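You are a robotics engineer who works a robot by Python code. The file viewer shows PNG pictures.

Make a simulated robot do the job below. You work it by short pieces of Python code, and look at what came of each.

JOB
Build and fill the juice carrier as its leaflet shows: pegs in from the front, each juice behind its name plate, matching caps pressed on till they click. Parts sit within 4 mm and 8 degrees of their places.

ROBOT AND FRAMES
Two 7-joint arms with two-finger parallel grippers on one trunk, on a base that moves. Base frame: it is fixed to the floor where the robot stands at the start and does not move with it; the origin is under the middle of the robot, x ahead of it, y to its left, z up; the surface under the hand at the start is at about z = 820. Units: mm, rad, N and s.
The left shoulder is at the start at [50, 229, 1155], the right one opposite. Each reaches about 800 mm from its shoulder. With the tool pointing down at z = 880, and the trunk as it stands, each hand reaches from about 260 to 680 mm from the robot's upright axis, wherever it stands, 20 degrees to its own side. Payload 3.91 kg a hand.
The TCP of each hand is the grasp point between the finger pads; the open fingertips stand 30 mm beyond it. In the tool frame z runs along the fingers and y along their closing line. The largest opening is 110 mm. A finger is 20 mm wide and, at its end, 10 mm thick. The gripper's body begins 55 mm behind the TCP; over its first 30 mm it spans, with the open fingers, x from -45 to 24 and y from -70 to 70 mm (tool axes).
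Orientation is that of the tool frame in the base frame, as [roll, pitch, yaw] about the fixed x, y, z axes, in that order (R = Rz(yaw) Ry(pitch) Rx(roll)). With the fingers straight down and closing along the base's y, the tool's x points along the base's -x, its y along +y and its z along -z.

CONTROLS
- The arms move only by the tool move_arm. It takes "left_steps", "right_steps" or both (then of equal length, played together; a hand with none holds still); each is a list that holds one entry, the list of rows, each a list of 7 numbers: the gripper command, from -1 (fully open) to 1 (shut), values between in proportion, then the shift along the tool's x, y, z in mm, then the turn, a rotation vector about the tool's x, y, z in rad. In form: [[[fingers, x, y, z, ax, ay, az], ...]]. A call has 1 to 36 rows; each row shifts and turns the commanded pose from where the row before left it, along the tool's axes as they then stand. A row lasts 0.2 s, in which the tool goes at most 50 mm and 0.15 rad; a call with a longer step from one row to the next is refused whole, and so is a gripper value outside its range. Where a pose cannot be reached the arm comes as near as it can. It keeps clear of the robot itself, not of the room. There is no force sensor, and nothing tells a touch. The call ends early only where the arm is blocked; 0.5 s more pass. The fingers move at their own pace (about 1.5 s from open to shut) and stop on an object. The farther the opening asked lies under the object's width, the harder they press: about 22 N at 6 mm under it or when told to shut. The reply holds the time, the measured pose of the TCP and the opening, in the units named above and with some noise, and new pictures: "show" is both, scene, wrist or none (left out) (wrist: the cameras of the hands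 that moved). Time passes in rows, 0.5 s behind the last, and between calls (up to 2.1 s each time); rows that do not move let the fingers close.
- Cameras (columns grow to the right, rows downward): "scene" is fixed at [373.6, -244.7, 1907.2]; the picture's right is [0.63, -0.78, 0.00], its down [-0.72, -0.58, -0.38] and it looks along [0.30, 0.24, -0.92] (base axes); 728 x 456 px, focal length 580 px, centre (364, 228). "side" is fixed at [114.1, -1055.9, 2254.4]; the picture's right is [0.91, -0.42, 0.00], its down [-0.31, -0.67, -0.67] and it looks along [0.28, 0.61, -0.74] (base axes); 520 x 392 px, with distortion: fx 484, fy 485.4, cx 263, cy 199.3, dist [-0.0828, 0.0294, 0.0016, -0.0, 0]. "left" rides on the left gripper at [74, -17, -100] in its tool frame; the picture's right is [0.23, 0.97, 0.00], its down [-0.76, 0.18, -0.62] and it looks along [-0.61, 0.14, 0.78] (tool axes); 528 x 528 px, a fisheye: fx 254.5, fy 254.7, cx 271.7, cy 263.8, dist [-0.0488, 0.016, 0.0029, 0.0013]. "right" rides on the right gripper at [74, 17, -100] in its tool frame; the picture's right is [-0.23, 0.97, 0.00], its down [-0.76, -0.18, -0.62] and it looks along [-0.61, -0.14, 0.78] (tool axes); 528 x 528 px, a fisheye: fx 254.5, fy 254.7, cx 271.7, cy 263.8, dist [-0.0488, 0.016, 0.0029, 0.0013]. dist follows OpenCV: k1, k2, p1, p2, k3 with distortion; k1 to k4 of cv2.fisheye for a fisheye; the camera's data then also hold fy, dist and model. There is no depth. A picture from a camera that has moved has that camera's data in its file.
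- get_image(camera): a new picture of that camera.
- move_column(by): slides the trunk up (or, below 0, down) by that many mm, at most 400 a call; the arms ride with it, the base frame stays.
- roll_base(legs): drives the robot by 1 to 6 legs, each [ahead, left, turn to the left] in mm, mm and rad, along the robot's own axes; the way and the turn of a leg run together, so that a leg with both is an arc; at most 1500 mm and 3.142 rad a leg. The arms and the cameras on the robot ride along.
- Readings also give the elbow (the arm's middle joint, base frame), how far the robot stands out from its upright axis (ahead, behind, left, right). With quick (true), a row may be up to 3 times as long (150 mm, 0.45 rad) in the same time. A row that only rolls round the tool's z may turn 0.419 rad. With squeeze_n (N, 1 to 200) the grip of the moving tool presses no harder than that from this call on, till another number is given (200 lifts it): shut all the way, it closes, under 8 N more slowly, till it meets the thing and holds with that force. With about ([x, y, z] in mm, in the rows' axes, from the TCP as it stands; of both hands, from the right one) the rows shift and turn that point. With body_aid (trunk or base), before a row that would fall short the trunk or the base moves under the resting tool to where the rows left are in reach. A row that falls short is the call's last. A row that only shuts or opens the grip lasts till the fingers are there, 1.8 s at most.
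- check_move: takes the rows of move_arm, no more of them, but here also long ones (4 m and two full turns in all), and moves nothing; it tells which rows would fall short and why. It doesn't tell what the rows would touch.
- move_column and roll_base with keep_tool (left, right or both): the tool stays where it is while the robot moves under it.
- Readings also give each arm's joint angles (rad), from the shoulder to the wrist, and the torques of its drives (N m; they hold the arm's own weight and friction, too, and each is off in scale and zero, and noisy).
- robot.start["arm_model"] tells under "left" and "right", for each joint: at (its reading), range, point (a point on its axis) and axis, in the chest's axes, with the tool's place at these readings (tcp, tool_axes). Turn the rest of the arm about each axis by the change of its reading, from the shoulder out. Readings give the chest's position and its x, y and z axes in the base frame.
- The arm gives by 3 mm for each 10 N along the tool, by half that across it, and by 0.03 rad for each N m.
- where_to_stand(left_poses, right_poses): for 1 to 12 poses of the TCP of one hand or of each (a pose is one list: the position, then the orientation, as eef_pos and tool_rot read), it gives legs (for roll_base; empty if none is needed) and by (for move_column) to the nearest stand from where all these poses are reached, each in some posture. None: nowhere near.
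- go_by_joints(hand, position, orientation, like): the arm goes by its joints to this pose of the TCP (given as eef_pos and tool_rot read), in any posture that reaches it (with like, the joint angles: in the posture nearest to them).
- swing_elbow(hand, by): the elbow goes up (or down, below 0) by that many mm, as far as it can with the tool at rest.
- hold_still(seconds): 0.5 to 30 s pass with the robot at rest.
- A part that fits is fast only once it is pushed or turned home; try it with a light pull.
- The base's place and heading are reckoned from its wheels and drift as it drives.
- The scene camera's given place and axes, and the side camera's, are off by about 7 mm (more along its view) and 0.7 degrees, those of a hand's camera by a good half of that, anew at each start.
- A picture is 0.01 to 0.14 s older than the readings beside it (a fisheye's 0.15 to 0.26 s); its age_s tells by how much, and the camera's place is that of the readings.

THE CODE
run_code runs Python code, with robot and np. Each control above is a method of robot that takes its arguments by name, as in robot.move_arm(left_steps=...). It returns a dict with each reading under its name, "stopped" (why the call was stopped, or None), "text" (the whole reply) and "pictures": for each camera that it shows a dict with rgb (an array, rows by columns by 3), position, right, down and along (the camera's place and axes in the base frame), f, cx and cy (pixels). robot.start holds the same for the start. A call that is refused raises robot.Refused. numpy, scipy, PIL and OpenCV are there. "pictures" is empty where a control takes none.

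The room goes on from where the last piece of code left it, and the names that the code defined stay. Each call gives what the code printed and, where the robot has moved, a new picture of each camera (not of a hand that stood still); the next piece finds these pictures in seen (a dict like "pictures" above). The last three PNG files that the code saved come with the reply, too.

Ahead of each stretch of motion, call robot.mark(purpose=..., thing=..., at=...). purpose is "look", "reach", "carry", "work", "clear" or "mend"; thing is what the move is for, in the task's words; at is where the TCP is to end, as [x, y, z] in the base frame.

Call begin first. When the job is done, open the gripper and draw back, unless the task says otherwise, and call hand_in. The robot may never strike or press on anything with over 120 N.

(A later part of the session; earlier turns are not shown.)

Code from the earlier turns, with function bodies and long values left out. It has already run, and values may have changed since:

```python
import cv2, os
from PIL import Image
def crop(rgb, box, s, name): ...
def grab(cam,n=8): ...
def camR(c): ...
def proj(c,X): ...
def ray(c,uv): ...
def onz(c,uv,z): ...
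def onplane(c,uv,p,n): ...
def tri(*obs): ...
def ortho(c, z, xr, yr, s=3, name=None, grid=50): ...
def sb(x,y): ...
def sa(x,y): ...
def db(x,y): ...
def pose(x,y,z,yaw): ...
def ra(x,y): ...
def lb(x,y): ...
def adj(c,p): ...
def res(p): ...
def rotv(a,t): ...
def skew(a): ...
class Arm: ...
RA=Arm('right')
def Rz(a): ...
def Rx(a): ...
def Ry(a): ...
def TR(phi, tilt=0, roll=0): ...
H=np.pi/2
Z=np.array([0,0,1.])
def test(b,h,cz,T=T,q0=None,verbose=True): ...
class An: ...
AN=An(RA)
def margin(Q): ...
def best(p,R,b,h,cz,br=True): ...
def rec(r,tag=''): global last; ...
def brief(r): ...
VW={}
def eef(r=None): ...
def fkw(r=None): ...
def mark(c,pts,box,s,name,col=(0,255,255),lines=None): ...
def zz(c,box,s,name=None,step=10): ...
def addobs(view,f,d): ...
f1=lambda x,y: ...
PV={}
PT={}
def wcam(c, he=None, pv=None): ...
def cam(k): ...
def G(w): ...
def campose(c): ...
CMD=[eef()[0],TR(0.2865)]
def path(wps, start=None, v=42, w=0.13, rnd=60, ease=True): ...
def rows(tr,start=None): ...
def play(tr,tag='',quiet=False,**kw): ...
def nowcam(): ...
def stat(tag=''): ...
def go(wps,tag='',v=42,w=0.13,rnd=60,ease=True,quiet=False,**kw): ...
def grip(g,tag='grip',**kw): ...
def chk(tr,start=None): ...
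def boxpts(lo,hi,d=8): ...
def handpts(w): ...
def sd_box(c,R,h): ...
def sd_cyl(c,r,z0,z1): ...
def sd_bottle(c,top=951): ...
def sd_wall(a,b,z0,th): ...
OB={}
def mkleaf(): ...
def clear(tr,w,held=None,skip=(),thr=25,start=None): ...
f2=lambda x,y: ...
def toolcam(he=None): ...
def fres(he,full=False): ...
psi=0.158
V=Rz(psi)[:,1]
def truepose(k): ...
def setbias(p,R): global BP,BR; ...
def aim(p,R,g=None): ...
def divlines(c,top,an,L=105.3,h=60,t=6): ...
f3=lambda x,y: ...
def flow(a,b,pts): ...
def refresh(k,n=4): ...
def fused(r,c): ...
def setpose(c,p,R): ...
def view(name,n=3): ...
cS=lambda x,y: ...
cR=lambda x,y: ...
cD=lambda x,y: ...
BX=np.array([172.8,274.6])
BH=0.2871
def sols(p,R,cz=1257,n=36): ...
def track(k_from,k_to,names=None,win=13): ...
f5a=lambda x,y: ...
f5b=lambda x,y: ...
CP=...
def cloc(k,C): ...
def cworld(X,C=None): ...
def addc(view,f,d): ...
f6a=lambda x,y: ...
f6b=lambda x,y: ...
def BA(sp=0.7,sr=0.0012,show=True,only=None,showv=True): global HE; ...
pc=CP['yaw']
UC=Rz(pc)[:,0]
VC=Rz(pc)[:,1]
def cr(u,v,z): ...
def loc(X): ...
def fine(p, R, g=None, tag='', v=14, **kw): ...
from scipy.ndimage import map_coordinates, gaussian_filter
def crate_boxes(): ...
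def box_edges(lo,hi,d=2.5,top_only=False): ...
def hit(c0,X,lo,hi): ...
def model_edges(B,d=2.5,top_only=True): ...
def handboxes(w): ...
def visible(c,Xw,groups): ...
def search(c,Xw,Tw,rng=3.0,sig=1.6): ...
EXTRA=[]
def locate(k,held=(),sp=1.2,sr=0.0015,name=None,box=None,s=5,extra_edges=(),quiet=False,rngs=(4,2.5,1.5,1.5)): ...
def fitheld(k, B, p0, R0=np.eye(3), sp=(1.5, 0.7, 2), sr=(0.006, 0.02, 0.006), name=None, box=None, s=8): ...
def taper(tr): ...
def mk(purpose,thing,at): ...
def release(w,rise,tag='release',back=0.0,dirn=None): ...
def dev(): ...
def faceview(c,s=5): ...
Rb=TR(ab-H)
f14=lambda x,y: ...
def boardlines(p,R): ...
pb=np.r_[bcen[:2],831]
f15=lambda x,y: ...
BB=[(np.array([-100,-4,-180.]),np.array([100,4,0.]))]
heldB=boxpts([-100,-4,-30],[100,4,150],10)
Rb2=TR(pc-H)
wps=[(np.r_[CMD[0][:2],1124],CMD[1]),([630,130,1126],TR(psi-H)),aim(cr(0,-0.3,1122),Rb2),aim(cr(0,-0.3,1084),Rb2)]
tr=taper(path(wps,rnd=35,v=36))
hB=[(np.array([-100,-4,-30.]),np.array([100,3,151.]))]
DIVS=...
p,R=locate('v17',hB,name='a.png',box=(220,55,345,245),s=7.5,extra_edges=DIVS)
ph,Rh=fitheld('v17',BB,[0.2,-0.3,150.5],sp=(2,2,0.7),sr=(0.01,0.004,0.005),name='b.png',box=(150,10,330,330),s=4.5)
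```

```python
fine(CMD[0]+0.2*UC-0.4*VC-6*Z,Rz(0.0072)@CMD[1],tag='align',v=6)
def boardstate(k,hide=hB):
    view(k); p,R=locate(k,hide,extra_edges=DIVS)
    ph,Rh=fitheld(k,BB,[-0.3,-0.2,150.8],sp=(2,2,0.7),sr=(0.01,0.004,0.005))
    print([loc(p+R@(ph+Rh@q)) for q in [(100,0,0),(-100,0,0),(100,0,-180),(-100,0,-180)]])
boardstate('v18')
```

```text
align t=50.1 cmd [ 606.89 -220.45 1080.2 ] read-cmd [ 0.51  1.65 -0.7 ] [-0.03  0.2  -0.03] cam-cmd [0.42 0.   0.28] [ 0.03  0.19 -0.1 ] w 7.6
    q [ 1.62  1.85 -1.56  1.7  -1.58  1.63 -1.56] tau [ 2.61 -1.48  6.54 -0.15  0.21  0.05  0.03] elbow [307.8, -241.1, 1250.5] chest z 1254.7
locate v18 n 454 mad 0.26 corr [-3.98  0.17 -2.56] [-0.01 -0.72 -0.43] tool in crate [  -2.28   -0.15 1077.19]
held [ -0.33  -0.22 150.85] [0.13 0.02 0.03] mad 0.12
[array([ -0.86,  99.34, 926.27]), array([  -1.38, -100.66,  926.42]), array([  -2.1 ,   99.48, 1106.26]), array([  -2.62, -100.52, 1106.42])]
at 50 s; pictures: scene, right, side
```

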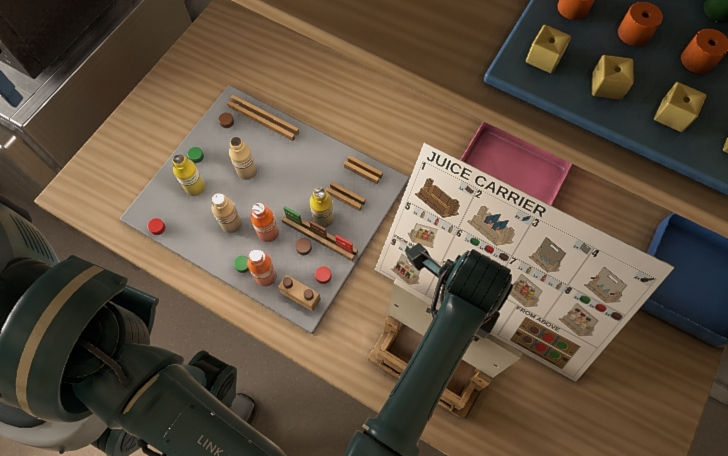

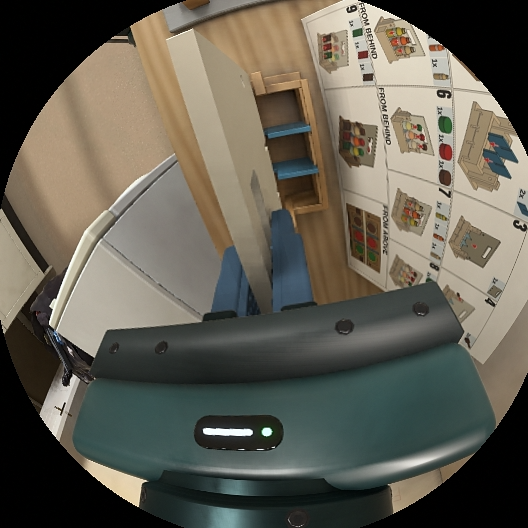

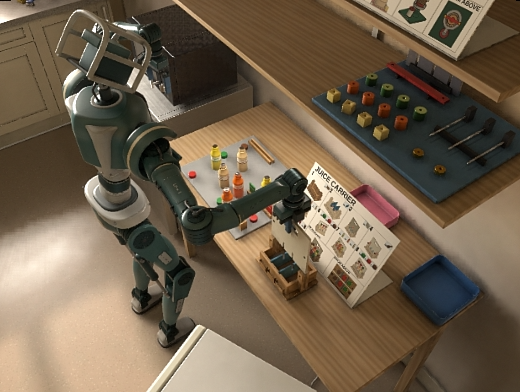

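```python
def irls(fd,fp,q,xs,c=0.45,n=6,eff=0.35):
    for i in range(n):
        r=fd(q); w=eff/0.3/np.sqrt(1+(r/c)**2); p=fp(q)
        J=np.array([(np.r_[w*fd(q+e*xs),fp(q+e*xs)]-np.r_[w*r,p]) for e in np.eye(len(q))*0.01]).T/0.01
        q=q-np.linalg.lstsq(J,np.r_[w*r,p],rcond=None)[0]*xs
    return q
XS=np.array([1,1,1,.005,.005,.005]); Q0=np.array([0,0,-1.8,0,0,0])
def locate(k,held=(),sp=1.0,sr=0.0015,name=None,box=None,s=5,extra_edges=(),quiet=False,rngs=(3.5,2.5,1.5,1.5)):
    B=crate_boxes()+list(extra_edges); P,T=model_edges(B); fr=(np.array([CP['x'],CP['y'],0]),Rz(CP['yaw']))
    Pw=cworld(P); Tw=T@fr[1].T; c0=VW[k]; q=Q0.astype(float)
    if 'sm' not in c0: c0['sm']=gaussian_filter(np.sqrt(c0['f64']+4)*16,(0.5,0.5,0))
    ok=visible(wcam(c0),Pw,[(fr,B,-0.25),(fr,EXTRA,2),(c0['tool'],handboxes(c0['read']['right_gripper_width']),1),(c0['tool'],held,2)]); Pw=Pw[ok]; Tw=Tw[ok]
    l=np.linalg.norm(proj(wcam(c0),Pw+Tw)-proj(wcam(c0),Pw),axis=1); wl=np.sqrt(np.clip(l,0,1))
    for rng in rngs:
        uv,n,w=search(wcam(c0,None,q),Pw,Tw,rng,rng/1.5); w=w*wl
        q=irls(lambda q:w*((proj(wcam(c0,None,q),Pw)-uv)*n).sum(1),lambda q:(q-Q0)/np.r_[[sp]*3,[sr]*3],q,XS)
    PV[k]=q; e=((proj(cam(k),Pw)-uv)*n).sum(1)[w>0.3]
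    p,R=truepose(k)
    if not quiet: print('locate',k,'n',len(e),'mad %.2f'%np.median(np.abs(e)),'corr',q[:3],np.degrees(q[3:]),'tool in crate',loc(p))
    if name:
        im=mark(cam(k),[],box,s,None)
        for x,ww in zip((proj(cam(k),Pw)-box[:2]+0.5)*s,w): cv2.circle(im,(int(x[0]),int(x[1])),1,(0,255,255) if ww>0.3 else (255,0,0),-1)
        Image.fromarray(im).save(name)
    return p,R
for k in ('v17','v18'):
    p,R=locate(k,hB,extra_edges=DIVS,name='a.png' if k=='v18' else None,box=(220,55,345,245),s=7.5)
    ph,Rh=fitheld(k,BB,[-0.3,-0.2,150.8],sp=(2,2,0.7),sr=(0.01,0.004,0.005))
    print([loc(p+R@(ph+Rh@q)) for q in [(100,0,0),(-100,0,0),(100,0,-180),(-100,0,-180)]])
```

```text
locate v17 n 341 mad 0.24 corr [-0.05  0.75 -1.45] [ 0.02 -0.02  0.  ] tool in crate [   0.25    0.14 1084.49]
held [ -0.34  -0.23 150.86] [0.13 0.02 0.04] mad 0.12
[array([  0.3 ,  99.8 , 933.66]), array([  -0.67, -100.19,  933.58]), array([   0.95,   99.73, 1113.66]), array([  -0.02, -100.27, 1113.58])]
locate v18 n 335 mad 0.27 corr [-0.58  0.08 -1.76] [ 0.    0.02 -0.05] tool in crate [   0.3    -0.6  1078.08]
held [ -0.33  -0.22 150.85] [0.13 0.02 0.03] mad 0.12
[array([ -0.88,  99.16, 927.33]), array([  -0.05, -100.84,  927.13]), array([   0.19,   98.98, 1107.32]), array([   1.01, -101.01, 1107.12])]
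at 50 s; pictures: a.png
```

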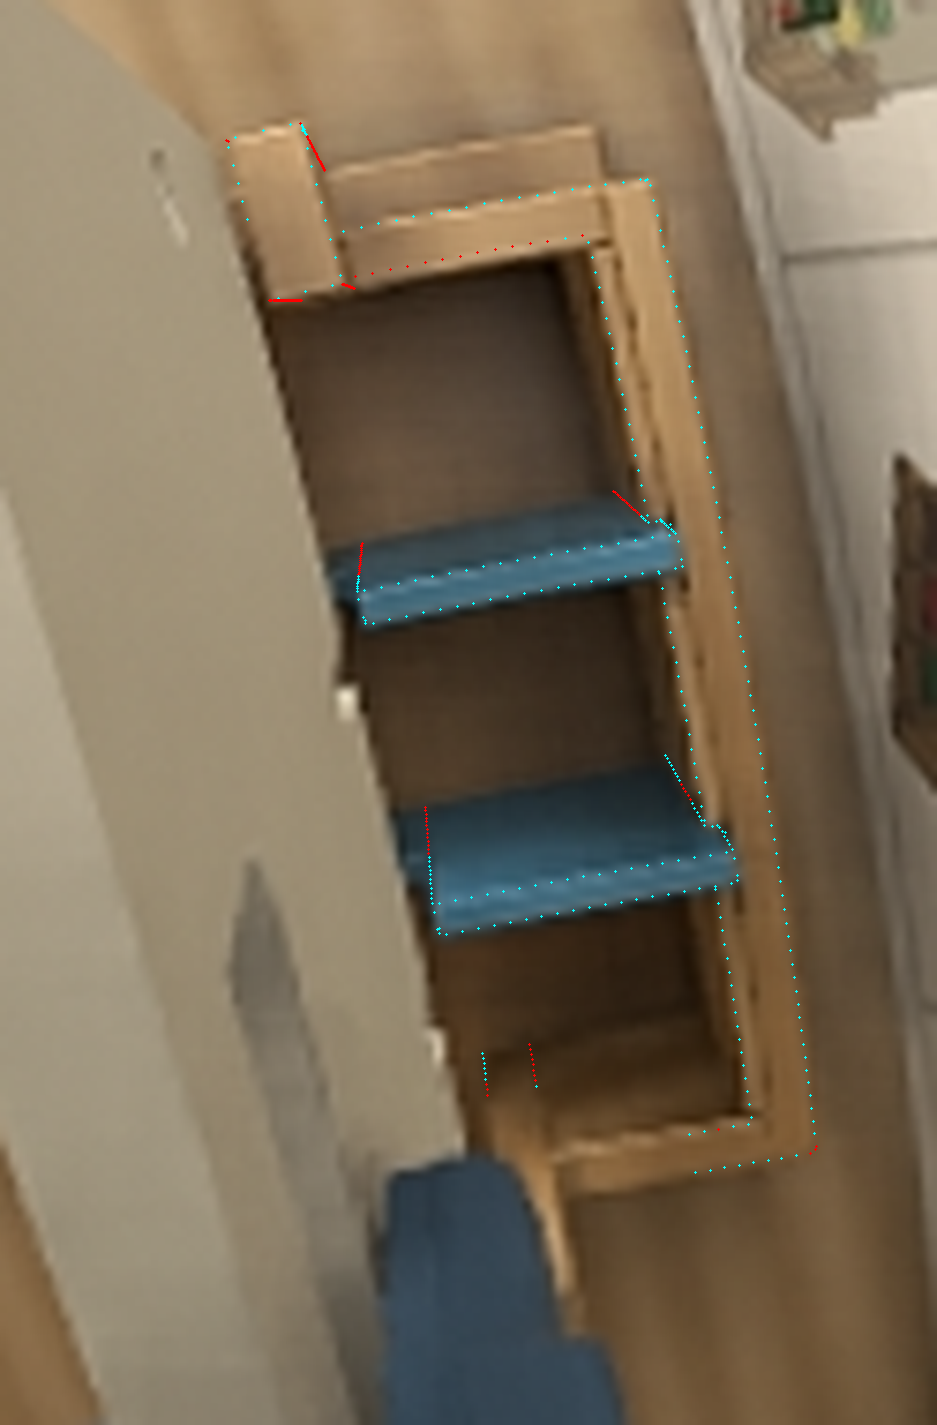

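```python
mk('work','handle board',cr(0,0,979))
fine(CMD[0]+0.55*UC+0.5*VC-1.0*Z,CMD[1],tag='nudge',v=6) if False else None
p1=CMD[0]+0.55*UC+0.5*VC
play([(p1-0.5*Z,CMD[1],1),(p1-3*Z,CMD[1],1),(p1-6*Z,CMD[1],1),(p1-8.8*Z,CMD[1],1),(p1-9*Z,CMD[1],1)],'enter')
boardstate('v19')
```

```text
enter t=51.8 cmd [ 607.37 -219.89 1071.2 ] read-cmd [0.43 0.39 0.  ] [ 0.05  0.1  -0.03] cam-cmd [ 0.97  1.62 -1.13] [ 0.12  0.2  -0.28] w 7.6
    q [ 1.65  1.85 -1.61  1.71 -1.58  1.62 -1.56] tau [ 2.49 -1.52  6.47  0.09  0.15  0.    0.  ] elbow [308.0, -238.2, 1247.3] chest z 1254.3
locate v19 n 328 mad 0.23 corr [-0.41 -0.16 -1.97] [-0.01  0.01 -0.04] tool in crate [   1.03   -0.19 1068.7 ]
held [ -0.3   -0.31 150.9 ] [0.15 0.03 0.1 ] mad 0.12
[array([  0.18,  99.76, 918.02]), array([   0.45, -100.24,  917.59]), array([   1.14,   99.36, 1098.02]), array([   1.41, -100.63, 1097.58])]
at 52 s; pictures: scene, right, side
```

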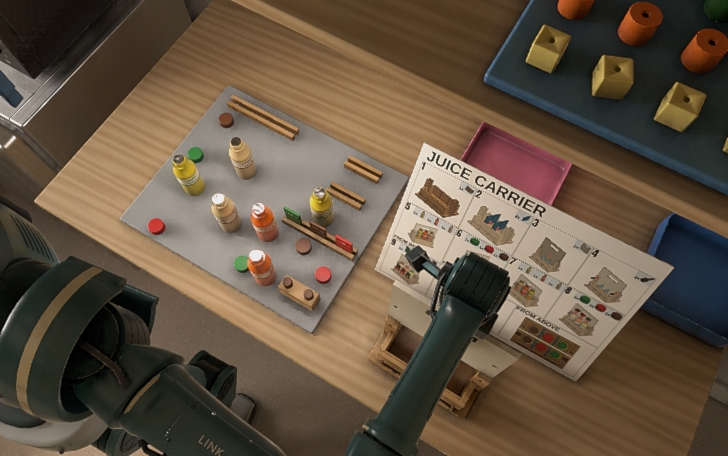

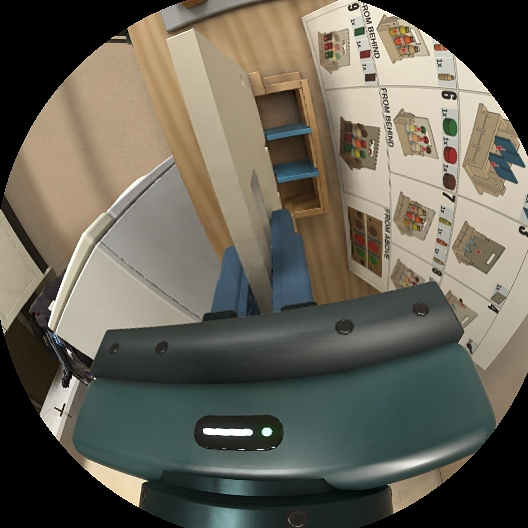

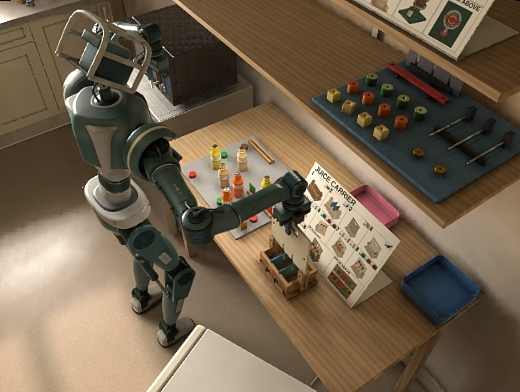

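```python
fine(CMD[0]-0.5*UC-54*Z,CMD[1],tag='down',v=14)
boardstate('v20')
```

```text
down t=53.1 cmd [ 606.87 -219.95 1017.2 ] read-cmd [0.23 1.35 0.6 ] [-0.03  0.2  -0.14] cam-cmd [ 1.08  0.65 -0.86] [-0.01  0.25 -0.2 ] w 7.6
    q [ 1.58  1.84 -1.72  1.69 -1.59  1.43 -1.56] tau [ 2.53 -1.04  6.29 -0.16  0.19 -0.08 -0.02] elbow [311.8, -240.9, 1251.0] chest z 1254.4
locate v20 n 305 mad 0.24 corr [-0.23 -0.01 -1.16] [-0.   -0.   -0.05] tool in crate [   1.02   -0.01 1015.88]
held [ -0.2   -0.33 150.94] [0.15 0.07 0.15] mad 0.13
[array([  0.04,  99.81, 865.09]), array([   0.22, -100.19,  864.8 ]), array([   1.17,   99.54, 1045.09]), array([   1.35, -100.45, 1044.8 ])]
at 53 s; pictures: scene, right, side
```

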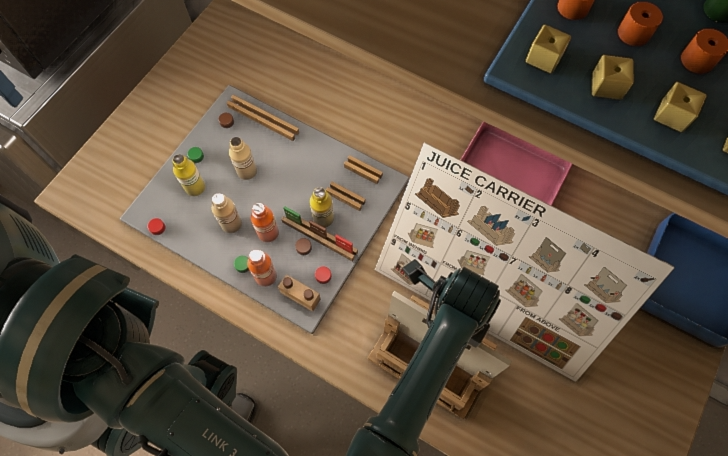

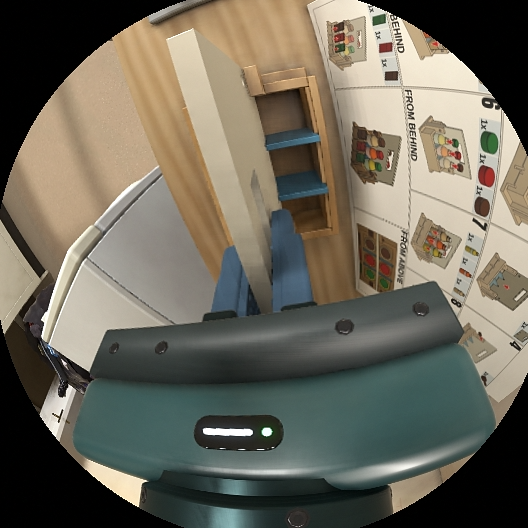

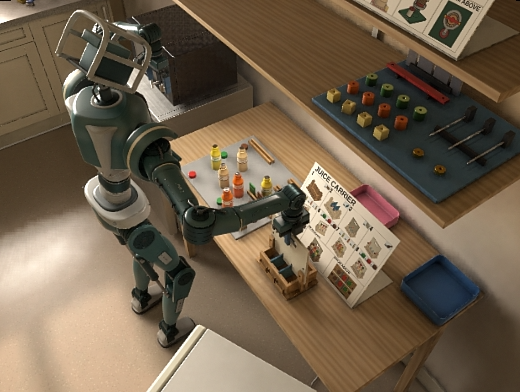

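```python
d0=dev()
fine(CMD[0]-0.3*UC-14*Z,CMD[1],tag='cross',v=8)
dd=dev()-d0; print(dd)
if dd[2]<2.2:
    fine(CMD[0]-0.3*UC-26.5*Z,CMD[1],tag='home',v=10); print(dev()-d0)
boardstate('v21')
```

```text
cross t=53.9 cmd [ 606.58 -219.98 1003.2 ] read-cmd [ 0.12  2.88 -0.9 ] [ 0.05  0.1  -0.03] cam-cmd [ 0.33  1.16 -2.08] [ 0.15  0.16 -0.14] w 7.6
    q [ 1.56  1.83 -1.75  1.69 -1.59  1.38 -1.56] tau [ 2.49 -0.62  6.19 -0.17  0.14  0.08  0.03] elbow [313.6, -239.6, 1251.4] chest z 1254.4
[-0.33  0.98 -1.01]
home t=55.0 cmd [ 606.28 -220.02  976.7 ] read-cmd [1.22 1.22 6.5 ] [ 0.05  0.1  -0.37] cam-cmd [-0.97  0.7   5.01] [ 0.08  0.11 -0.43] w 7.6
    q [ 1.52  1.81 -1.8   1.67 -1.58  1.3  -1.56] tau [-0.2  -0.81  3.02  0.56  0.26 -0.22  0.01] elbow [319.3, -240.5, 1253.0] chest z 1255.1
[-0.38  0.19  6.07]
locate v21 n 327 mad 0.27 corr [-0.35 -0.09 -2.63] [-0.   -0.04  0.03] tool in crate [  0.11   0.13 979.98]
held [ -0.71  -0.66 150.68] [ 0.27 -0.1   0.12] mad 0.14
[array([ -0.62,  99.62, 829.25]), array([  -0.71, -100.38,  829.34]), array([   0.35,   99.71, 1009.24]), array([   0.26, -100.29, 1009.34])]
at 55 s; pictures: scene, right, side
```

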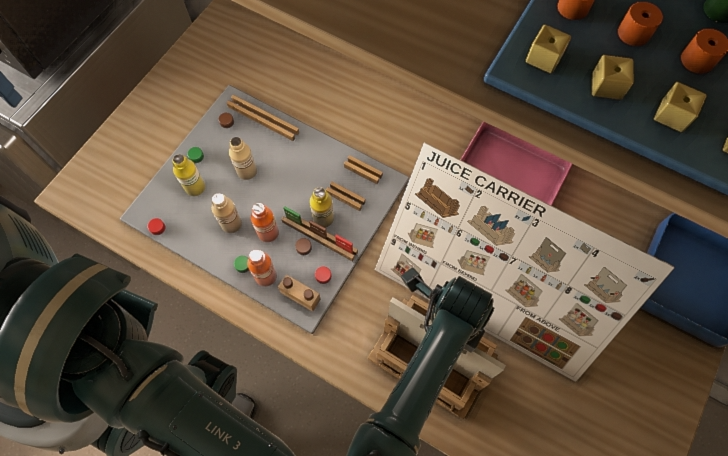

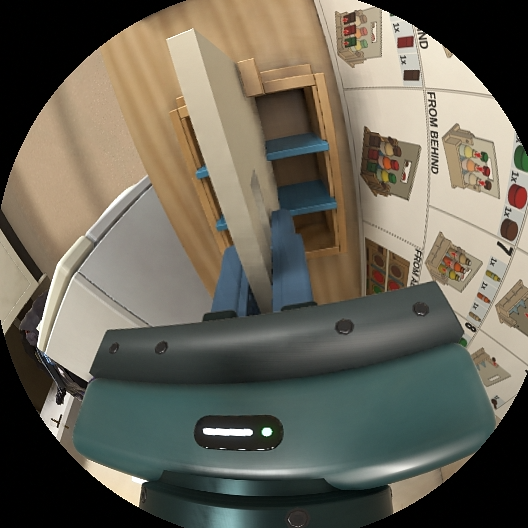

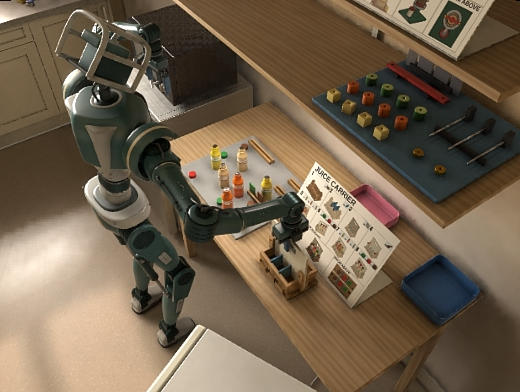

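```python
for z in (850,870,900): print(z,[onz(cam('D'),uv,z) for uv in [(200,327),(325,391),(155,391)]])
print([onz(cam('R'),uv,860) for uv in [(60,85),(118,30),(105,112),(55,265)]],onz(cam('R'),(218,92),10),onz(cam('R'),(135,190),10))
def RI(a): return TR(pc,H-a,np.pi)
for a in (0,0.26,0.5):
    for sv in (1,-1):
        R=RI(a); p=cr(-26,sv*88.3,907.3)-R[:,2]*20
        print('a',a,'sv',sv,'wrist',p-190*R[:,2]); 
        Q,E=AN.all(Rz(-BH)@(p-[BX[0],BX[1],1255]),Rz(-BH)@R,24)
        for q,e,m in zip(Q,E,margin(Q)):
            if m>0.05 and abs(q[6])<2.2 and q[2]<0.5 and q[5]>0: print('   ',q,'m %.2f'%m,Rz(BH)@e+[BX[0],BX[1],1255])
def cyl_lines(c,r,z0,z1,n=24):
    t=np.linspace(0,2*np.pi,n+1); return [np.c_[c[0]+r*np.cos(t),c[1]+r*np.sin(t),np.full(n+1,z)] for z in (z0,z1)]
L=[l for k in ('peg1','peg2') for l in cyl_lines(PT[k],8,PT[k][2]-18,PT[k][2])]
print(PT['peg1'],PT['peg2'])
ims=[]
for k in ('v2','v3','v5','v13'):
    c=proj(cam(k),(PT['peg1']+PT['peg2'])/2-[0,0,18]).astype(int); ims.append(mark(cam(k),[],(c[0]-38,c[1]-38,c[0]+38,c[1]+38),9,None,lines=L))
Image.fromarray(np.vstack([np.hstack(ims[:2]),np.hstack(ims[2:])])).save('a.png')
# leaflet panel 4 and the view from above, from the nearest pictures
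zz(VW['v6'],(320,0,450,75),10,'b.png');
```

```text
850 [array([ 247.8 , -312.36,  850.  ]), array([ 505.45, -658.97,  850.  ]), array([  56.41, -450.01,  850.  ])]
870 [array([ 245.88, -322.92,  870.  ]), array([ 499.86, -664.59,  870.  ]), array([  57.21, -458.61,  870.  ])]
900 [array([ 243.  , -338.76,  900.  ]), array([ 491.47, -673.02,  900.  ]), array([  58.42, -471.51,  900.  ])]
[array([ 179.4 , -371.15,  860.  ]), array([ 159.6 , -247.78,  860.  ]), array([ 266.38, -306.71,  860.  ]), array([ 473.14, -622.21,  860.  ])] [ 252.31 -295.86   10.  ] [ 577.76 -888.33   10.  ]
a 0 sv 1 wrist [ 361.18 -159.97  907.3 ]
a 0 sv -1 wrist [ 382.75 -335.24  907.3 ]
a 0.26 sv 1 wrist [ 368.19 -159.1   961.29]
a 0.26 sv -1 wrist [ 389.76 -334.38  961.29]
    [ 2.21  2.45 -2.41  1.3  -0.22  0.67 -2.01] m 0.11 [ 175.68 -179.7  1104.92]
a 0.5 sv 1 wrist [ 386.7  -156.83 1007.98]
a 0.5 sv -1 wrist [ 408.27 -332.1  1007.98]
    [ 2.    2.33 -2.37  1.43 -0.39  0.48 -1.71] m 0.19 [ 179.59 -205.95 1156.92]
    [ 2.17  2.45 -2.29  1.43 -0.83  0.58 -1.43] m 0.12 [ 170.15 -183.27 1115.4 ]
    [ 1.82  2.21 -2.44  1.43  0.15  0.46 -2.09] m 0.13 [ 200.55 -223.9  1196.49]
[530.26  65.41 884.51] [537.    21.35 883.98]
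at 55 s; pictures: a.png, b.png
```

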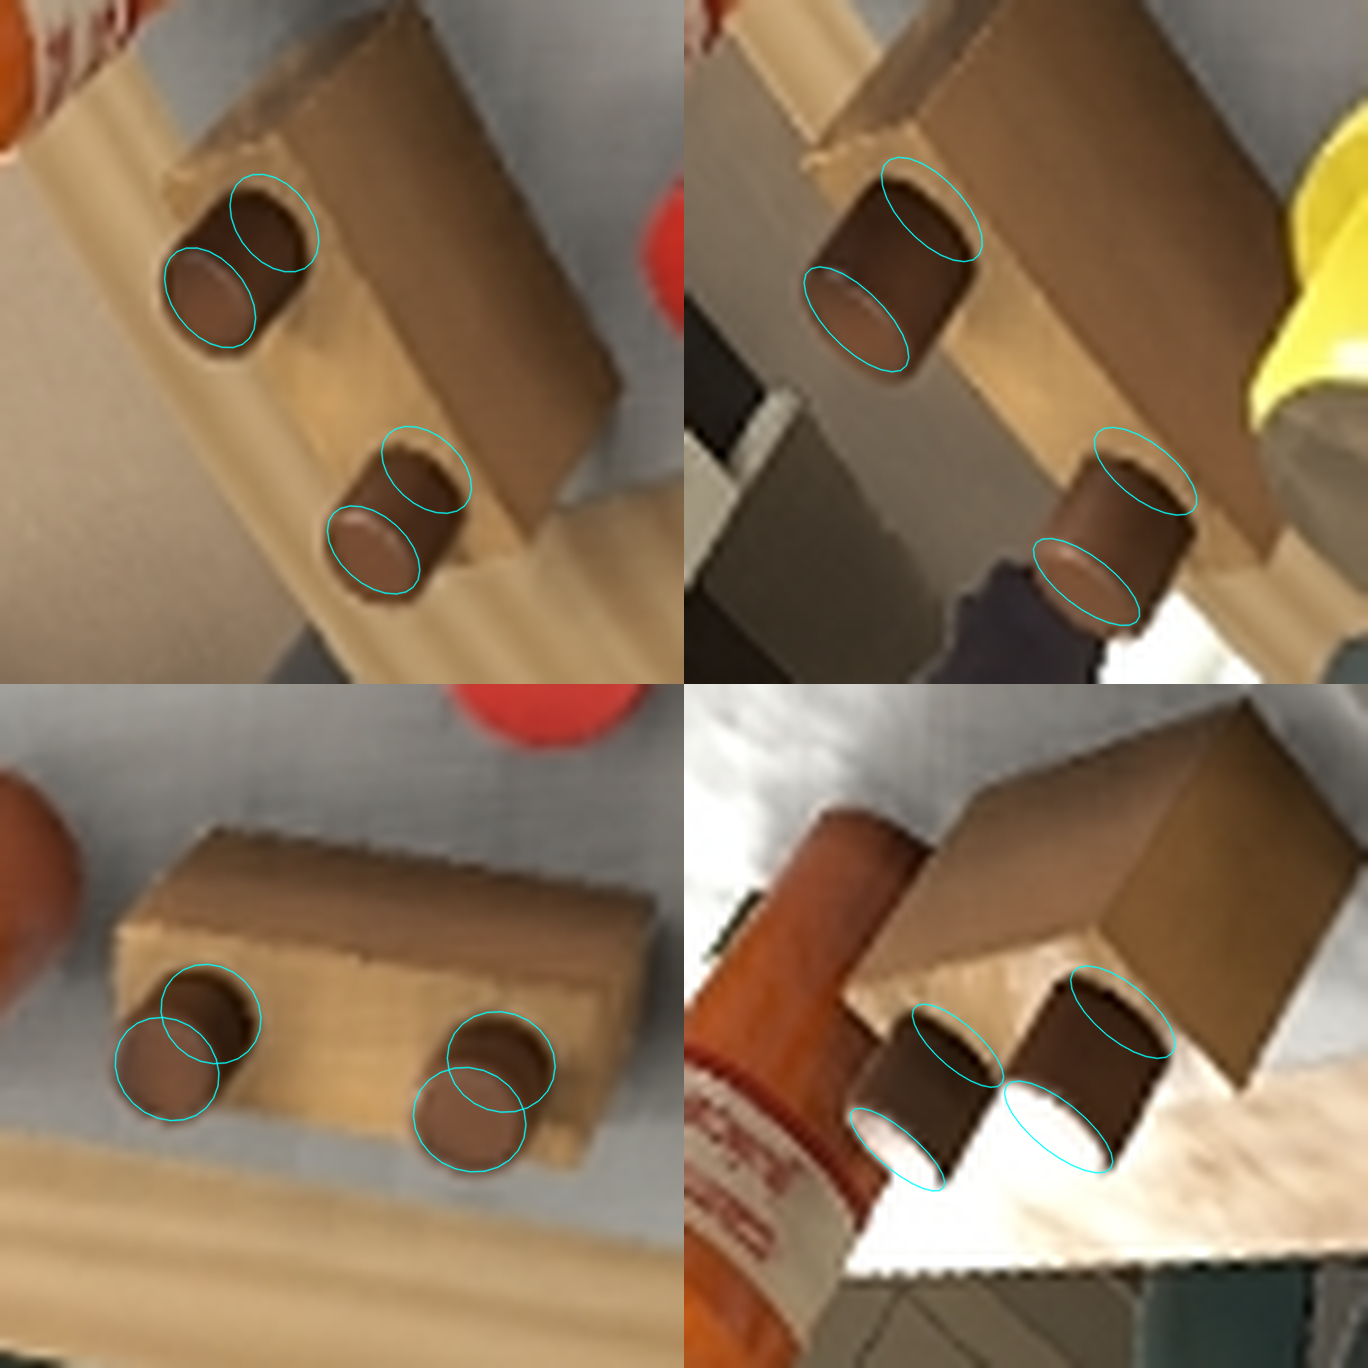

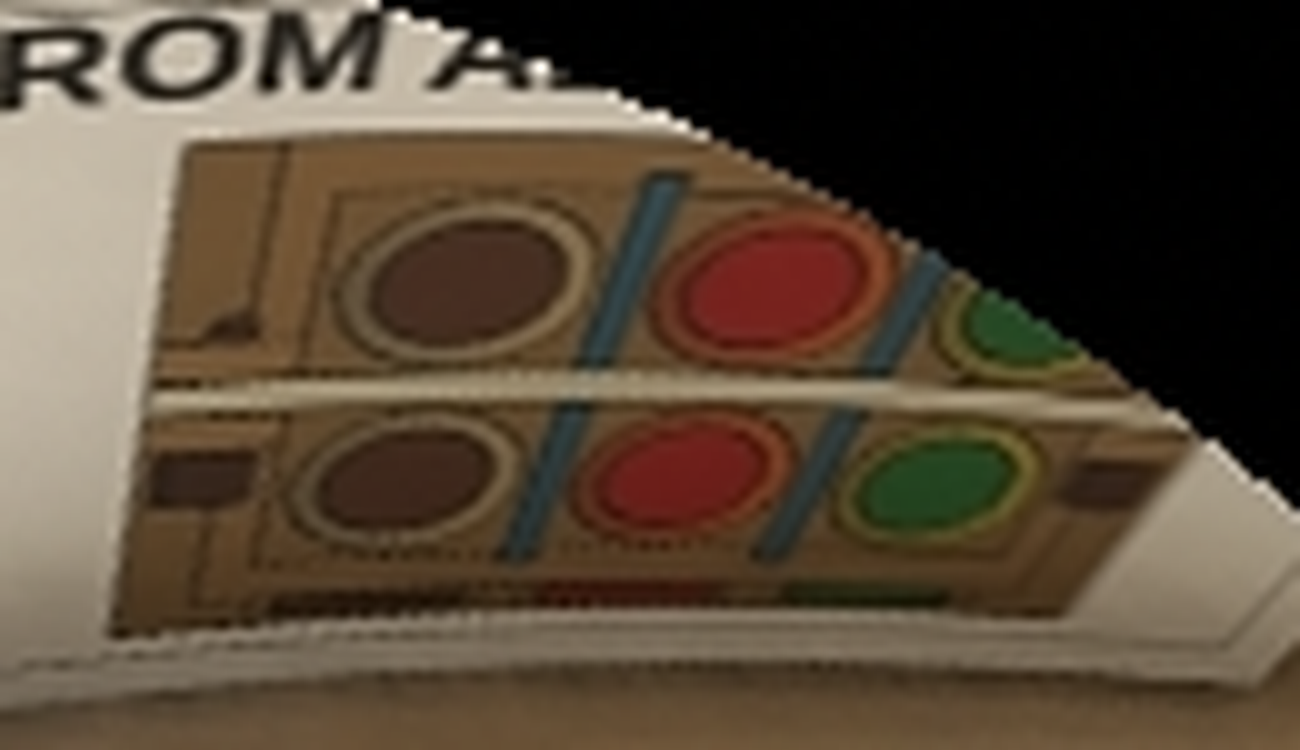

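```python
def RI(a,rho=0): return rotv(UC,rho)@TR(pc,H-a,np.pi)
def bestq(p,R,cz=1255,n=72,cond=None):
    Q,E=AN.all(Rz(-BH)@(np.array(p)-[BX[0],BX[1],cz]),Rz(-BH)@R,n)
    if not len(Q): return -1,None,None
    m=margin(Q); ok=(Q[:,2]<-0.2)&(Q[:,5]>0)
    if cond is not None: ok&=cond(Q,E)
    m=np.where(ok,m,-1); i=m.argmax(); return m[i],Q[i],Rz(BH)@E[i]+[BX[0],BX[1],cz]
for a in (0.35,0.52,0.7,0.87,1.05):
    for rho in (0,-0.35,-0.7):
        s=''
        for sv in (1,-1):
            R=RI(a,rho); p=cr(-45,sv*88.3,907.3)-R[:,2]*20
            m,q,e=bestq(p,R); s+=' | %.2f %s el %s'%(m,q,None if e is None else e.round(0))
        print('a %.2f rho %.2f'%(a,rho),s)
print(RI(0.7,-0.5)[:,2])
```

```text
a 0.35 rho 0.00  | 0.20 [ 0.86  1.74 -2.33  1.99  1.76  1.15  2.8 ] el [ 336. -237. 1270.] | 0.18 [-0.94  1.69 -0.84  1.37  1.75  1.37 -2.82] el [ 397. -221. 1256.]
a 0.35 rho -0.35  | 0.47 [-0.6   1.67 -0.99  2.04  2.    1.41  2.41] el [ 390. -224. 1260.] | 0.11 [ 2.05  2.46 -2.42  1.46  0.02  0.45 -2.51] el [ 153. -185. 1135.]
a 0.35 rho -0.70  | 0.41 [-0.74  1.59 -0.81  2.05  2.06  1.49  1.98] el [ 378. -227. 1240.] | 0.45 [ 0.14  1.64 -1.76  1.51  1.92  1.31  2.55] el [ 370. -230. 1257.]
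a 0.52 rho 0.00  | 0.28 [ 0.91  1.88 -2.24  2.08  1.83  0.83  2.72] el [ 303. -239. 1294.] | 0.25 [ 1.01  1.86 -2.31  1.45  1.25  0.82 -2.74] el [ 304. -240. 1283.]
a 0.52 rho -0.35  | 0.36 [-0.72  1.8  -0.87  2.15  2.19  1.33  2.4 ] el [ 417. -210. 1289.] | 0.17 [ 1.88  2.37 -2.4   1.59  0.1   0.24 -2.47] el [ 159. -203. 1176.]
a 0.52 rho -0.70  | 0.35 [-0.29  1.64 -1.2   2.16  2.27  1.43  1.88] el [ 381. -227. 1255.] | 0.59 [ 0.48  1.75 -1.97  1.66  2.    1.08  2.4 ] el [ 350. -233. 1284.]
a 0.70 rho 0.00  | 0.37 [ 0.69  1.93 -1.95  2.14  2.03  0.62  2.63] el [ 308. -234. 1321.] | 0.42 [ 0.84  1.91 -2.07  1.51  1.08  0.59 -2.58] el [ 302. -237. 1305.]
a 0.70 rho -0.35  | 0.27 [-0.85  1.98 -0.75  2.24  2.42  1.26  2.43] el [ 457. -183. 1317.] | 0.29 [ 1.28  2.06 -2.27  1.69  1.61  0.31  2.71] el [ 241. -237. 1280.]
a 0.70 rho -0.70  | 0.25 [-0.9   1.77 -0.57  2.26  2.57  1.45  1.87] el [ 421. -210. 1274.] | 0.63 [ 0.41  1.82 -1.81  1.78  2.23  0.9   2.2 ] el [ 346. -231. 1306.]
a 0.87 rho 0.00  | 0.34 [ 0.15  1.97 -1.45  2.18  2.22  0.54  2.65] el [ 357. -216. 1356.] | 0.64 [ 0.58  1.92 -1.8   1.54  0.9   0.44 -2.34] el [ 320. -231. 1327.]
a 0.87 rho -0.35  | 0.22 [-0.88  2.15 -0.7   2.3   2.62  1.13  2.48] el [ 488. -149. 1344.] | 0.56 [ 0.94  1.99 -2.01  1.75  2.18  0.24  2.31] el [ 277. -236. 1313.]
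a 0.87 rho -0.70  | 0.09 [ 1.33  1.76 -2.48  2.32  2.77  1.27  1.4 ] el [ 325. -239. 1251.] | 0.33 [-0.04  1.87 -1.38  1.86  2.53  0.85  2.09] el [ 378. -219. 1327.]
a 1.05 rho 0.00  | 0.34 [ 1.61  2.2  -2.23  2.18 -2.2   0.59  0.4 ] el [ 196. -228. 1236.] | 0.63 [ 0.31  1.94 -1.54  1.55  0.52  0.35 -1.9 ] el [ 343. -223. 1343.]
a 1.05 rho -0.35  | 0.08 [-1.02  2.44 -0.64  2.32  2.78  0.99  2.7 ] el [ 540.  -74. 1362.] | 0.50 [ 1.28  2.06 -2.06  1.78 -2.35  0.32  0.43] el [ 242. -237. 1283.]
a 1.05 rho -0.70  | -0.15 [-1.29  2.6  -0.38  2.34 -3.01  1.3   2.5 ] el [ 579.  -19. 1309.] | 0.07 [-1.03  2.21 -0.77  1.91  2.79  0.92  2.5 ] el [ 509. -132. 1332.]
[ 0.8  -0.21 -0.57]
at 55 s; pictures: none, as the robot has not moved
```

```python
def bestq(p,R,cz=1255,n=72,cond=lambda Q,E:(Q[:,2]<-0.2)&(Q[:,4]<0.2)):
    Q,E=AN.all(Rz(-BH)@(np.array(p)-[BX[0],BX[1],cz]),Rz(-BH)@R,n)
    if not len(Q): return -1,None,None
    m=np.where(cond(Q,E),margin(Q),-1); i=m.argmax(); return m[i],Q[i],Rz(BH)@E[i]+[BX[0],BX[1],cz]
for a in (0,0.2,0.35,0.52):
    s=''
    for sv in (1,-1):
        R=RI(a); p=cr(-55,sv*88.3,907.3)-R[:,2]*20
        m,q,e=bestq(p,R); s+=' | %.2f %s el %s'%(m,q,None if e is None else e.round(0))
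    print('a %.2f'%a,s)
    for phi in (psi-H,psi-np.pi+0.6,psi-np.pi):
        R=TR(phi,a); m,q,e=bestq(PT['peg2']-8*Z-R[:,2]*20,R); print('      pick phi %.2f m %.2f'%(phi,m),q,e)
def chkw(wps,n=36):
    tr=path(wps,v=45,w=0.14,rnd=30,ease=False)
    if len(tr)>n: tr=[tr[int(round(i))] for i in np.linspace(0,len(tr)-1,n)]
    print(len(tr),robot.check_move(right_steps=[rows(tr)])['text'])
for a in (0.2,0.35):
  for sv,pg in ((1,'peg2'),(-1,'peg1')):
    Rk=TR(psi-np.pi+0.3,a); R=RI(a); g=PT[pg]-8*Z-Rk[:,2]*20
    chkw([(CMD[0]+90*Z,CMD[1]),(g+130*Z,Rk),(g,Rk),(g+110*Z,Rk),(cr(-110,sv*88.3,960),R),(cr(-70,sv*88.3,907.3)-R[:,2]*20,R),(cr(-22,sv*88.3,907.3)-R[:,2]*20,R)])
```

```text
a 0.00  | 0.39 [-0.76  1.41 -0.79  1.75 -1.51 -1.57 -0.3 ] el [ 340. -232. 1200.] | 0.45 [-0.65  1.37 -0.91  1.1  -1.53 -1.56  0.31] el [ 336. -230. 1187.]
      pick phi -1.41 m 0.29 [ 0.27  1.45 -0.87  2.22 -2.06  1.19 -0.62] [ 397.86 -216.45 1206.34]
      pick phi -2.38 m 0.29 [ 0.27  1.45 -0.87  2.22 -2.06  1.19  0.35] [ 397.79 -216.48 1206.36]
      pick phi -2.98 m 0.29 [ 0.27  1.45 -0.87  2.22 -2.06  1.19  0.95] [ 397.76 -216.49 1206.37]
a 0.20  | 0.13 [-1.02  1.6  -0.62  1.9  -1.35 -1.51 -0.29] el [ 379. -227. 1240.] | 0.11 [-1.04  1.54 -0.64  1.27 -1.47 -1.45  0.3 ] el [ 362. -231. 1230.]
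      pick phi -1.41 m 0.27 [ 0.92  1.35 -1.56  2.25 -2.18  1.37 -0.42] [ 437.17 -196.83 1201.91]
      pick phi -2.38 m 0.39 [ 0.75  1.33 -1.31  2.13 -1.95  1.41  0.36] [ 433.91 -196.3  1191.16]
      pick phi -2.98 m 0.43 [ 0.54  1.36 -1.06  2.08 -1.85  1.36  0.83] [ 419.1  -203.59 1189.23]
a 0.35  | 0.52 [-0.09  1.69 -1.52  1.99 -1.31 -1.32 -0.31] el [ 376. -228. 1271.] | 0.68 [-0.28  1.65 -1.44  1.37 -1.46 -1.33  0.31] el [ 377. -228. 1259.]
      pick phi -1.41 m 0.27 [ 1.06  1.24 -1.74  2.24 -2.24  1.53 -0.29] [ 465.91 -176.39 1193.9 ]
      pick phi -2.38 m 0.48 [ 1.3   1.22 -1.91  2.04 -1.8   1.42  0.41] [ 479.65 -170.28 1215.61]
      pick phi -2.98 m 0.55 [ 1.17  1.3  -1.74  1.96 -1.63  1.35  0.79] [ 456.77 -186.66 1212.65]
a 0.52  | 0.43 [-0.5   1.83 -1.14  2.08 -1.19 -1.22 -0.27] el [ 407. -213. 1304.] | 0.81 [-0.12  1.75 -1.55  1.46 -1.55 -1.12  0.34] el [ 378. -225. 1291.]
      pick phi -1.41 m 0.31 [ 1.4   1.04 -2.16  2.2  -2.19  1.58 -0.09] [ 518.67 -132.32 1214.78]
      pick phi -2.38 m 0.50 [ 1.38  1.09 -2.01  1.92 -1.67  1.51  0.41] [ 510.64 -141.53 1216.21]
      pick phi -2.98 m 0.58 [ 1.28  1.2  -1.87  1.82 -1.46  1.43  0.7 ] [ 482.79 -167.12 1212.29]
30 right hand would fall short: row 21, 22, 23, 28 (row 21: joint 4 at its end (1 is at the shoulder); short by 15.0 mm and 0.14 rad; another posture of the arm reaches the last pose; with body_aid the robot looks for a place from which the rows are in reach)
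30 every row is in reach
31 right hand would fall short: row 27, 28, 29 (row 27: joint 2, 5 at its end (1 is at the shoulder); short by 5.0 mm and 0.052 rad; another posture of the arm reaches the last pose; with body_aid the robot looks for a place from which the rows are in reach)
31 every row is in reach
at 55 s; pictures: scene, side
```

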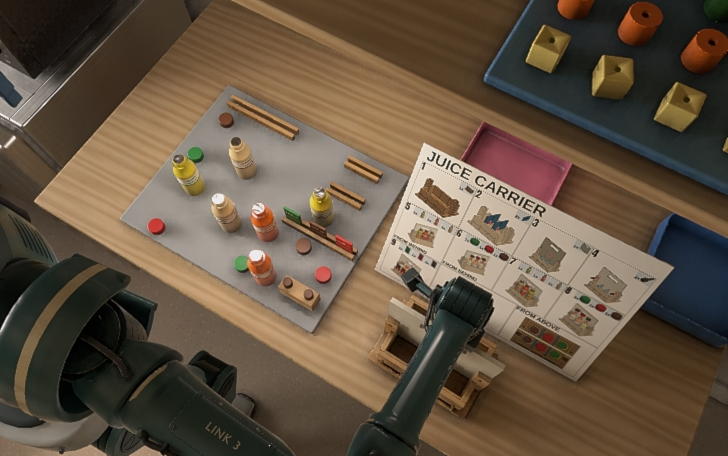

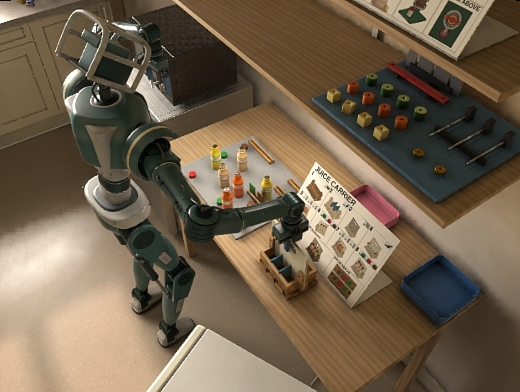

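```python
OB['board']=sd_box(cr(0,0,919),Rz(pc),np.array([4,100,90.]))
OB['pegs']=sd_wall(np.r_[PT['peg1'][:2]+14*V[:2],869],np.r_[PT['peg2'][:2]-14*V[:2],869],825,30)
OB['washer']=sd_box(np.array([170,-700,430]),Rz(0.57),np.array([300,300,440]))
for k in ('yeltop','yel2top','or1top','or2top','be1top','be2top'): OB[k]=sd_bottle(PT[k],949.5)
def fkq(q,cz=1255):
    x,R,P,A=RA.fk(q); return Rz(BH)@x+[BX[0],BX[1],cz],Rz(BH)@R
def jpath(qa,qb,pa,pb,n=8):
    out=[]
    for t in np.linspace(0,1,n+1)[1:]:
        p,R=fkq(qa+(qb-qa)*t); out.append((p,R))
    return out
aP=0.35; GZ=22
def pegheld(a=aP):
    d=np.array([np.sin(a),0,np.cos(a)]); return np.array([np.array([0,0,GZ])+d*t+[0,y,0] for t in np.linspace(-8,43,12) for y in (-4,4)])
for sv,pg,phi in ((1,'peg2',psi-np.pi+0.3),(-1,'peg1',psi-np.pi+0.3),(1,'peg1',psi-np.pi+0.3),(-1,'peg2',psi-np.pi+0.3)):
    Rk=TR(phi,aP); R=RI(aP); g=PT[pg]-8*Z-Rk[:,2]*GZ
    pa=g+70*Z; pb_=cr(-85,sv*88.3,925)-R[:,2]*GZ
    qa=bestq(pa,Rk)[1]; qb=bestq(pb_,R)[1]; jp=jpath(qa,qb,pa,pb_)
    print(sv,pg,qa,qb); print(np.array([loc(p) for p,_ in jp]).round(0).tolist())
    clear([(p,R_,0) for p,R_ in jp],16,pegheld(),start=(pa,Rk),thr=30)
    clear([(g,Rk,0)],30,start=(g+100*Z,Rk),thr=30)
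    pre=[(CMD[0]+90*Z,CMD[1]),(g+150*Z,Rk),(g,Rk),(pa,Rk)]
    tr=[(p,R_,0) for p,R_ in pre+jp+[(cr(-65,sv*88.3,907.3)-R[:,2]*GZ,R),(cr(-22,sv*88.3,907.3)-R[:,2]*GZ,R)]]
    print(robot.check_move(right_steps=[rows(tr)])['text'])
```

```text
1 peg2 [ 1.51  1.34 -1.9   2.11 -1.58  1.54  0.6 ] [-0.29  1.74 -1.45  2.06 -1.35 -1.45 -0.29]
[[-47.0, 286.0, 916.0], [-56.0, 308.0, 883.0], [-58.0, 311.0, 862.0], [-58.0, 291.0, 850.0], [-60.0, 251.0, 849.0], [-69.0, 198.0, 861.0], [-84.0, 141.0, 889.0], [-106.0, 88.0, 933.0]]
rows 8 near: {'held/pegs': (-9.6, 5), 'fing/or1top': (-13.6, 2), 'fing/pegs': (-14.9, 4), 'body/or1top': (-1.1, 2), 'held/or1top': (-7.8, 2), 'held/table': (-20.0, 3), 'fing/table': (-11.2, 4), 'body/pegs': (5.7, 2), 'up/or1top': (25.9, 2), 'body/table': (4.3, 4), 'up/table': (21.7, 4), 'fing/crate': (17.8, 7), 'held/postL': (22.3, 7)}
rows 1 near: {'fing/pegs': (-4.0, 0), 'body/or1top': (12.0, 0), 'up/or1top': (27.8, 0), 'cam/yel2top': (22.9, 0)}
every row is in reach
-1 peg1 [ 1.73  1.17 -2.15  2.13 -1.5   1.42  0.74] [-0.06  1.7  -1.74  1.43 -1.47 -1.42  0.3 ]
[[-30.0, 314.0, 907.0], [-22.0, 308.0, 856.0], [-15.0, 272.0, 813.0], [-18.0, 207.0, 785.0], [-33.0, 123.0, 780.0], [-57.0, 36.0, 805.0], [-83.0, -39.0, 858.0], [-106.0, -88.0, 933.0]]
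rows 8 near: {'fing/or1top': (-11.3, 0), 'held/or1top': (-4.9, 0), 'held/pegs': (4.0, 0), 'fing/pegs': (-8.5, 3), 'body/or1top': (-10.4, 1), 'cam/yel2top': (17.0, 1), 'held/table': (-24.7, 2), 'fing/table': (-25.0, 5), 'body/or2top': (29.3, 1), 'body/pegs': (-11.0, 3), 'up/or1top': (10.9, 1), 'cam/plates': (5.9, 2), 'body/table': (-25.0, 4), 'up/pegs': (12.9, 3), 'up/table': (-20.5, 4), 'up/board': (8.1, 2), 'up/crate': (-15.3, 4), 'up/postL': (10.6, 3), 'cam/postL': (-9.8, 4), 'cam/board': (-3.8, 4), 'body/crate': (-7.8, 4), 'body/postL': (23.8, 3), 'cam/table': (28.6, 3), 'cam/crate': (-19.3, 4), 'fing/crate': (-12.6, 6), 'fing/postL': (24.6, 5), 'held/crate': (-21.1, 6), 'held/board': (18.3, 6), 'held/postR': (18.3, 7)}
rows 1 near: {'fing/or1top': (0.4, 0), 'fing/pegs': (-3.4, 0), 'body/or1top': (-0.0, 0), 'up/or1top': (28.5, 0), 'up/or2top': (26.0, 0), 'cam/yel2top': (6.5, 0)}
every row is in reach
1 peg1 [ 1.73  1.17 -2.15  2.13 -1.5   1.42  0.74] [-0.29  1.74 -1.45  2.06 -1.35 -1.45 -0.29]
[[-54.0, 336.0, 917.0], [-63.0, 361.0, 886.0], [-63.0, 360.0, 864.0], [-60.0, 332.0, 850.0], [-62.0, 279.0, 846.0], [-71.0, 213.0, 856.0], [-87.0, 146.0, 886.0], [-106.0, 88.0, 933.0]]
rows 8 near: {'fing/or1top': (-17.8, 3), 'held/or1top': (-10.2, 3), 'held/pegs': (-9.8, 5), 'fing/pegs': (-14.5, 5), 'body/or1top': (-11.6, 1), 'cam/yel2top': (27.2, 0), 'held/table': (-17.9, 3), 'fing/table': (-14.3, 4), 'body/pegs': (-11.7, 3), 'up/or1top': (4.8, 2), 'up/pegs': (7.6, 3), 'body/table': (-4.9, 4), 'up/table': (11.5, 4), 'fing/crate': (19.9, 7), 'held/postL': (24.5, 7)}
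rows 1 near: {'fing/or1top': (0.4, 0), 'fing/pegs': (-3.4, 0), 'body/or1top': (-0.0, 0), 'up/or1top': (28.5, 0), 'up/or2top': (26.0, 0), 'cam/yel2top': (6.5, 0)}
every row is in reach
-1 peg2 [ 1.51  1.34 -1.9   2.11 -1.58  1.54  0.6 ] [-0.06  1.7  -1.74  1.43 -1.47 -1.42  0.3 ]
[[-29.0, 262.0, 906.0], [-23.0, 252.0, 856.0], [-19.0, 218.0, 817.0], [-23.0, 160.0, 793.0], [-36.0, 89.0, 792.0], [-57.0, 16.0, 816.0], [-82.0, -47.0, 865.0], [-106.0, -88.0, 933.0]]
rows 8 near: {'held/pegs': (-7.4, 0), 'fing/pegs': (-14.4, 1), 'body/or1top': (24.4, 1), 'held/table': (-24.5, 2), 'fing/table': (-25.0, 3), 'body/pegs': (5.1, 3), 'up/postL': (-5.8, 3), 'up/board': (-3.4, 2), 'body/table': (-24.8, 4), 'body/postL': (6.0, 3), 'body/board': (16.9, 3), 'up/crate': (-28.4, 3), 'cam/postL': (-11.2, 3), 'cam/board': (-4.0, 4), 'body/crate': (-19.6, 3), 'up/table': (-8.5, 4), 'cam/crate': (-7.6, 3), 'fing/postL': (19.0, 4), 'fing/crate': (-16.6, 6), 'held/crate': (-26.4, 6), 'held/board': (17.0, 6), 'held/postR': (16.7, 7)}
rows 1 near: {'fing/pegs': (-4.0, 0), 'body/or1top': (12.0, 0), 'up/or1top': (27.8, 0), 'cam/yel2top': (22.9, 0)}
every row is in reach
at 55 s; pictures: scene, side
```

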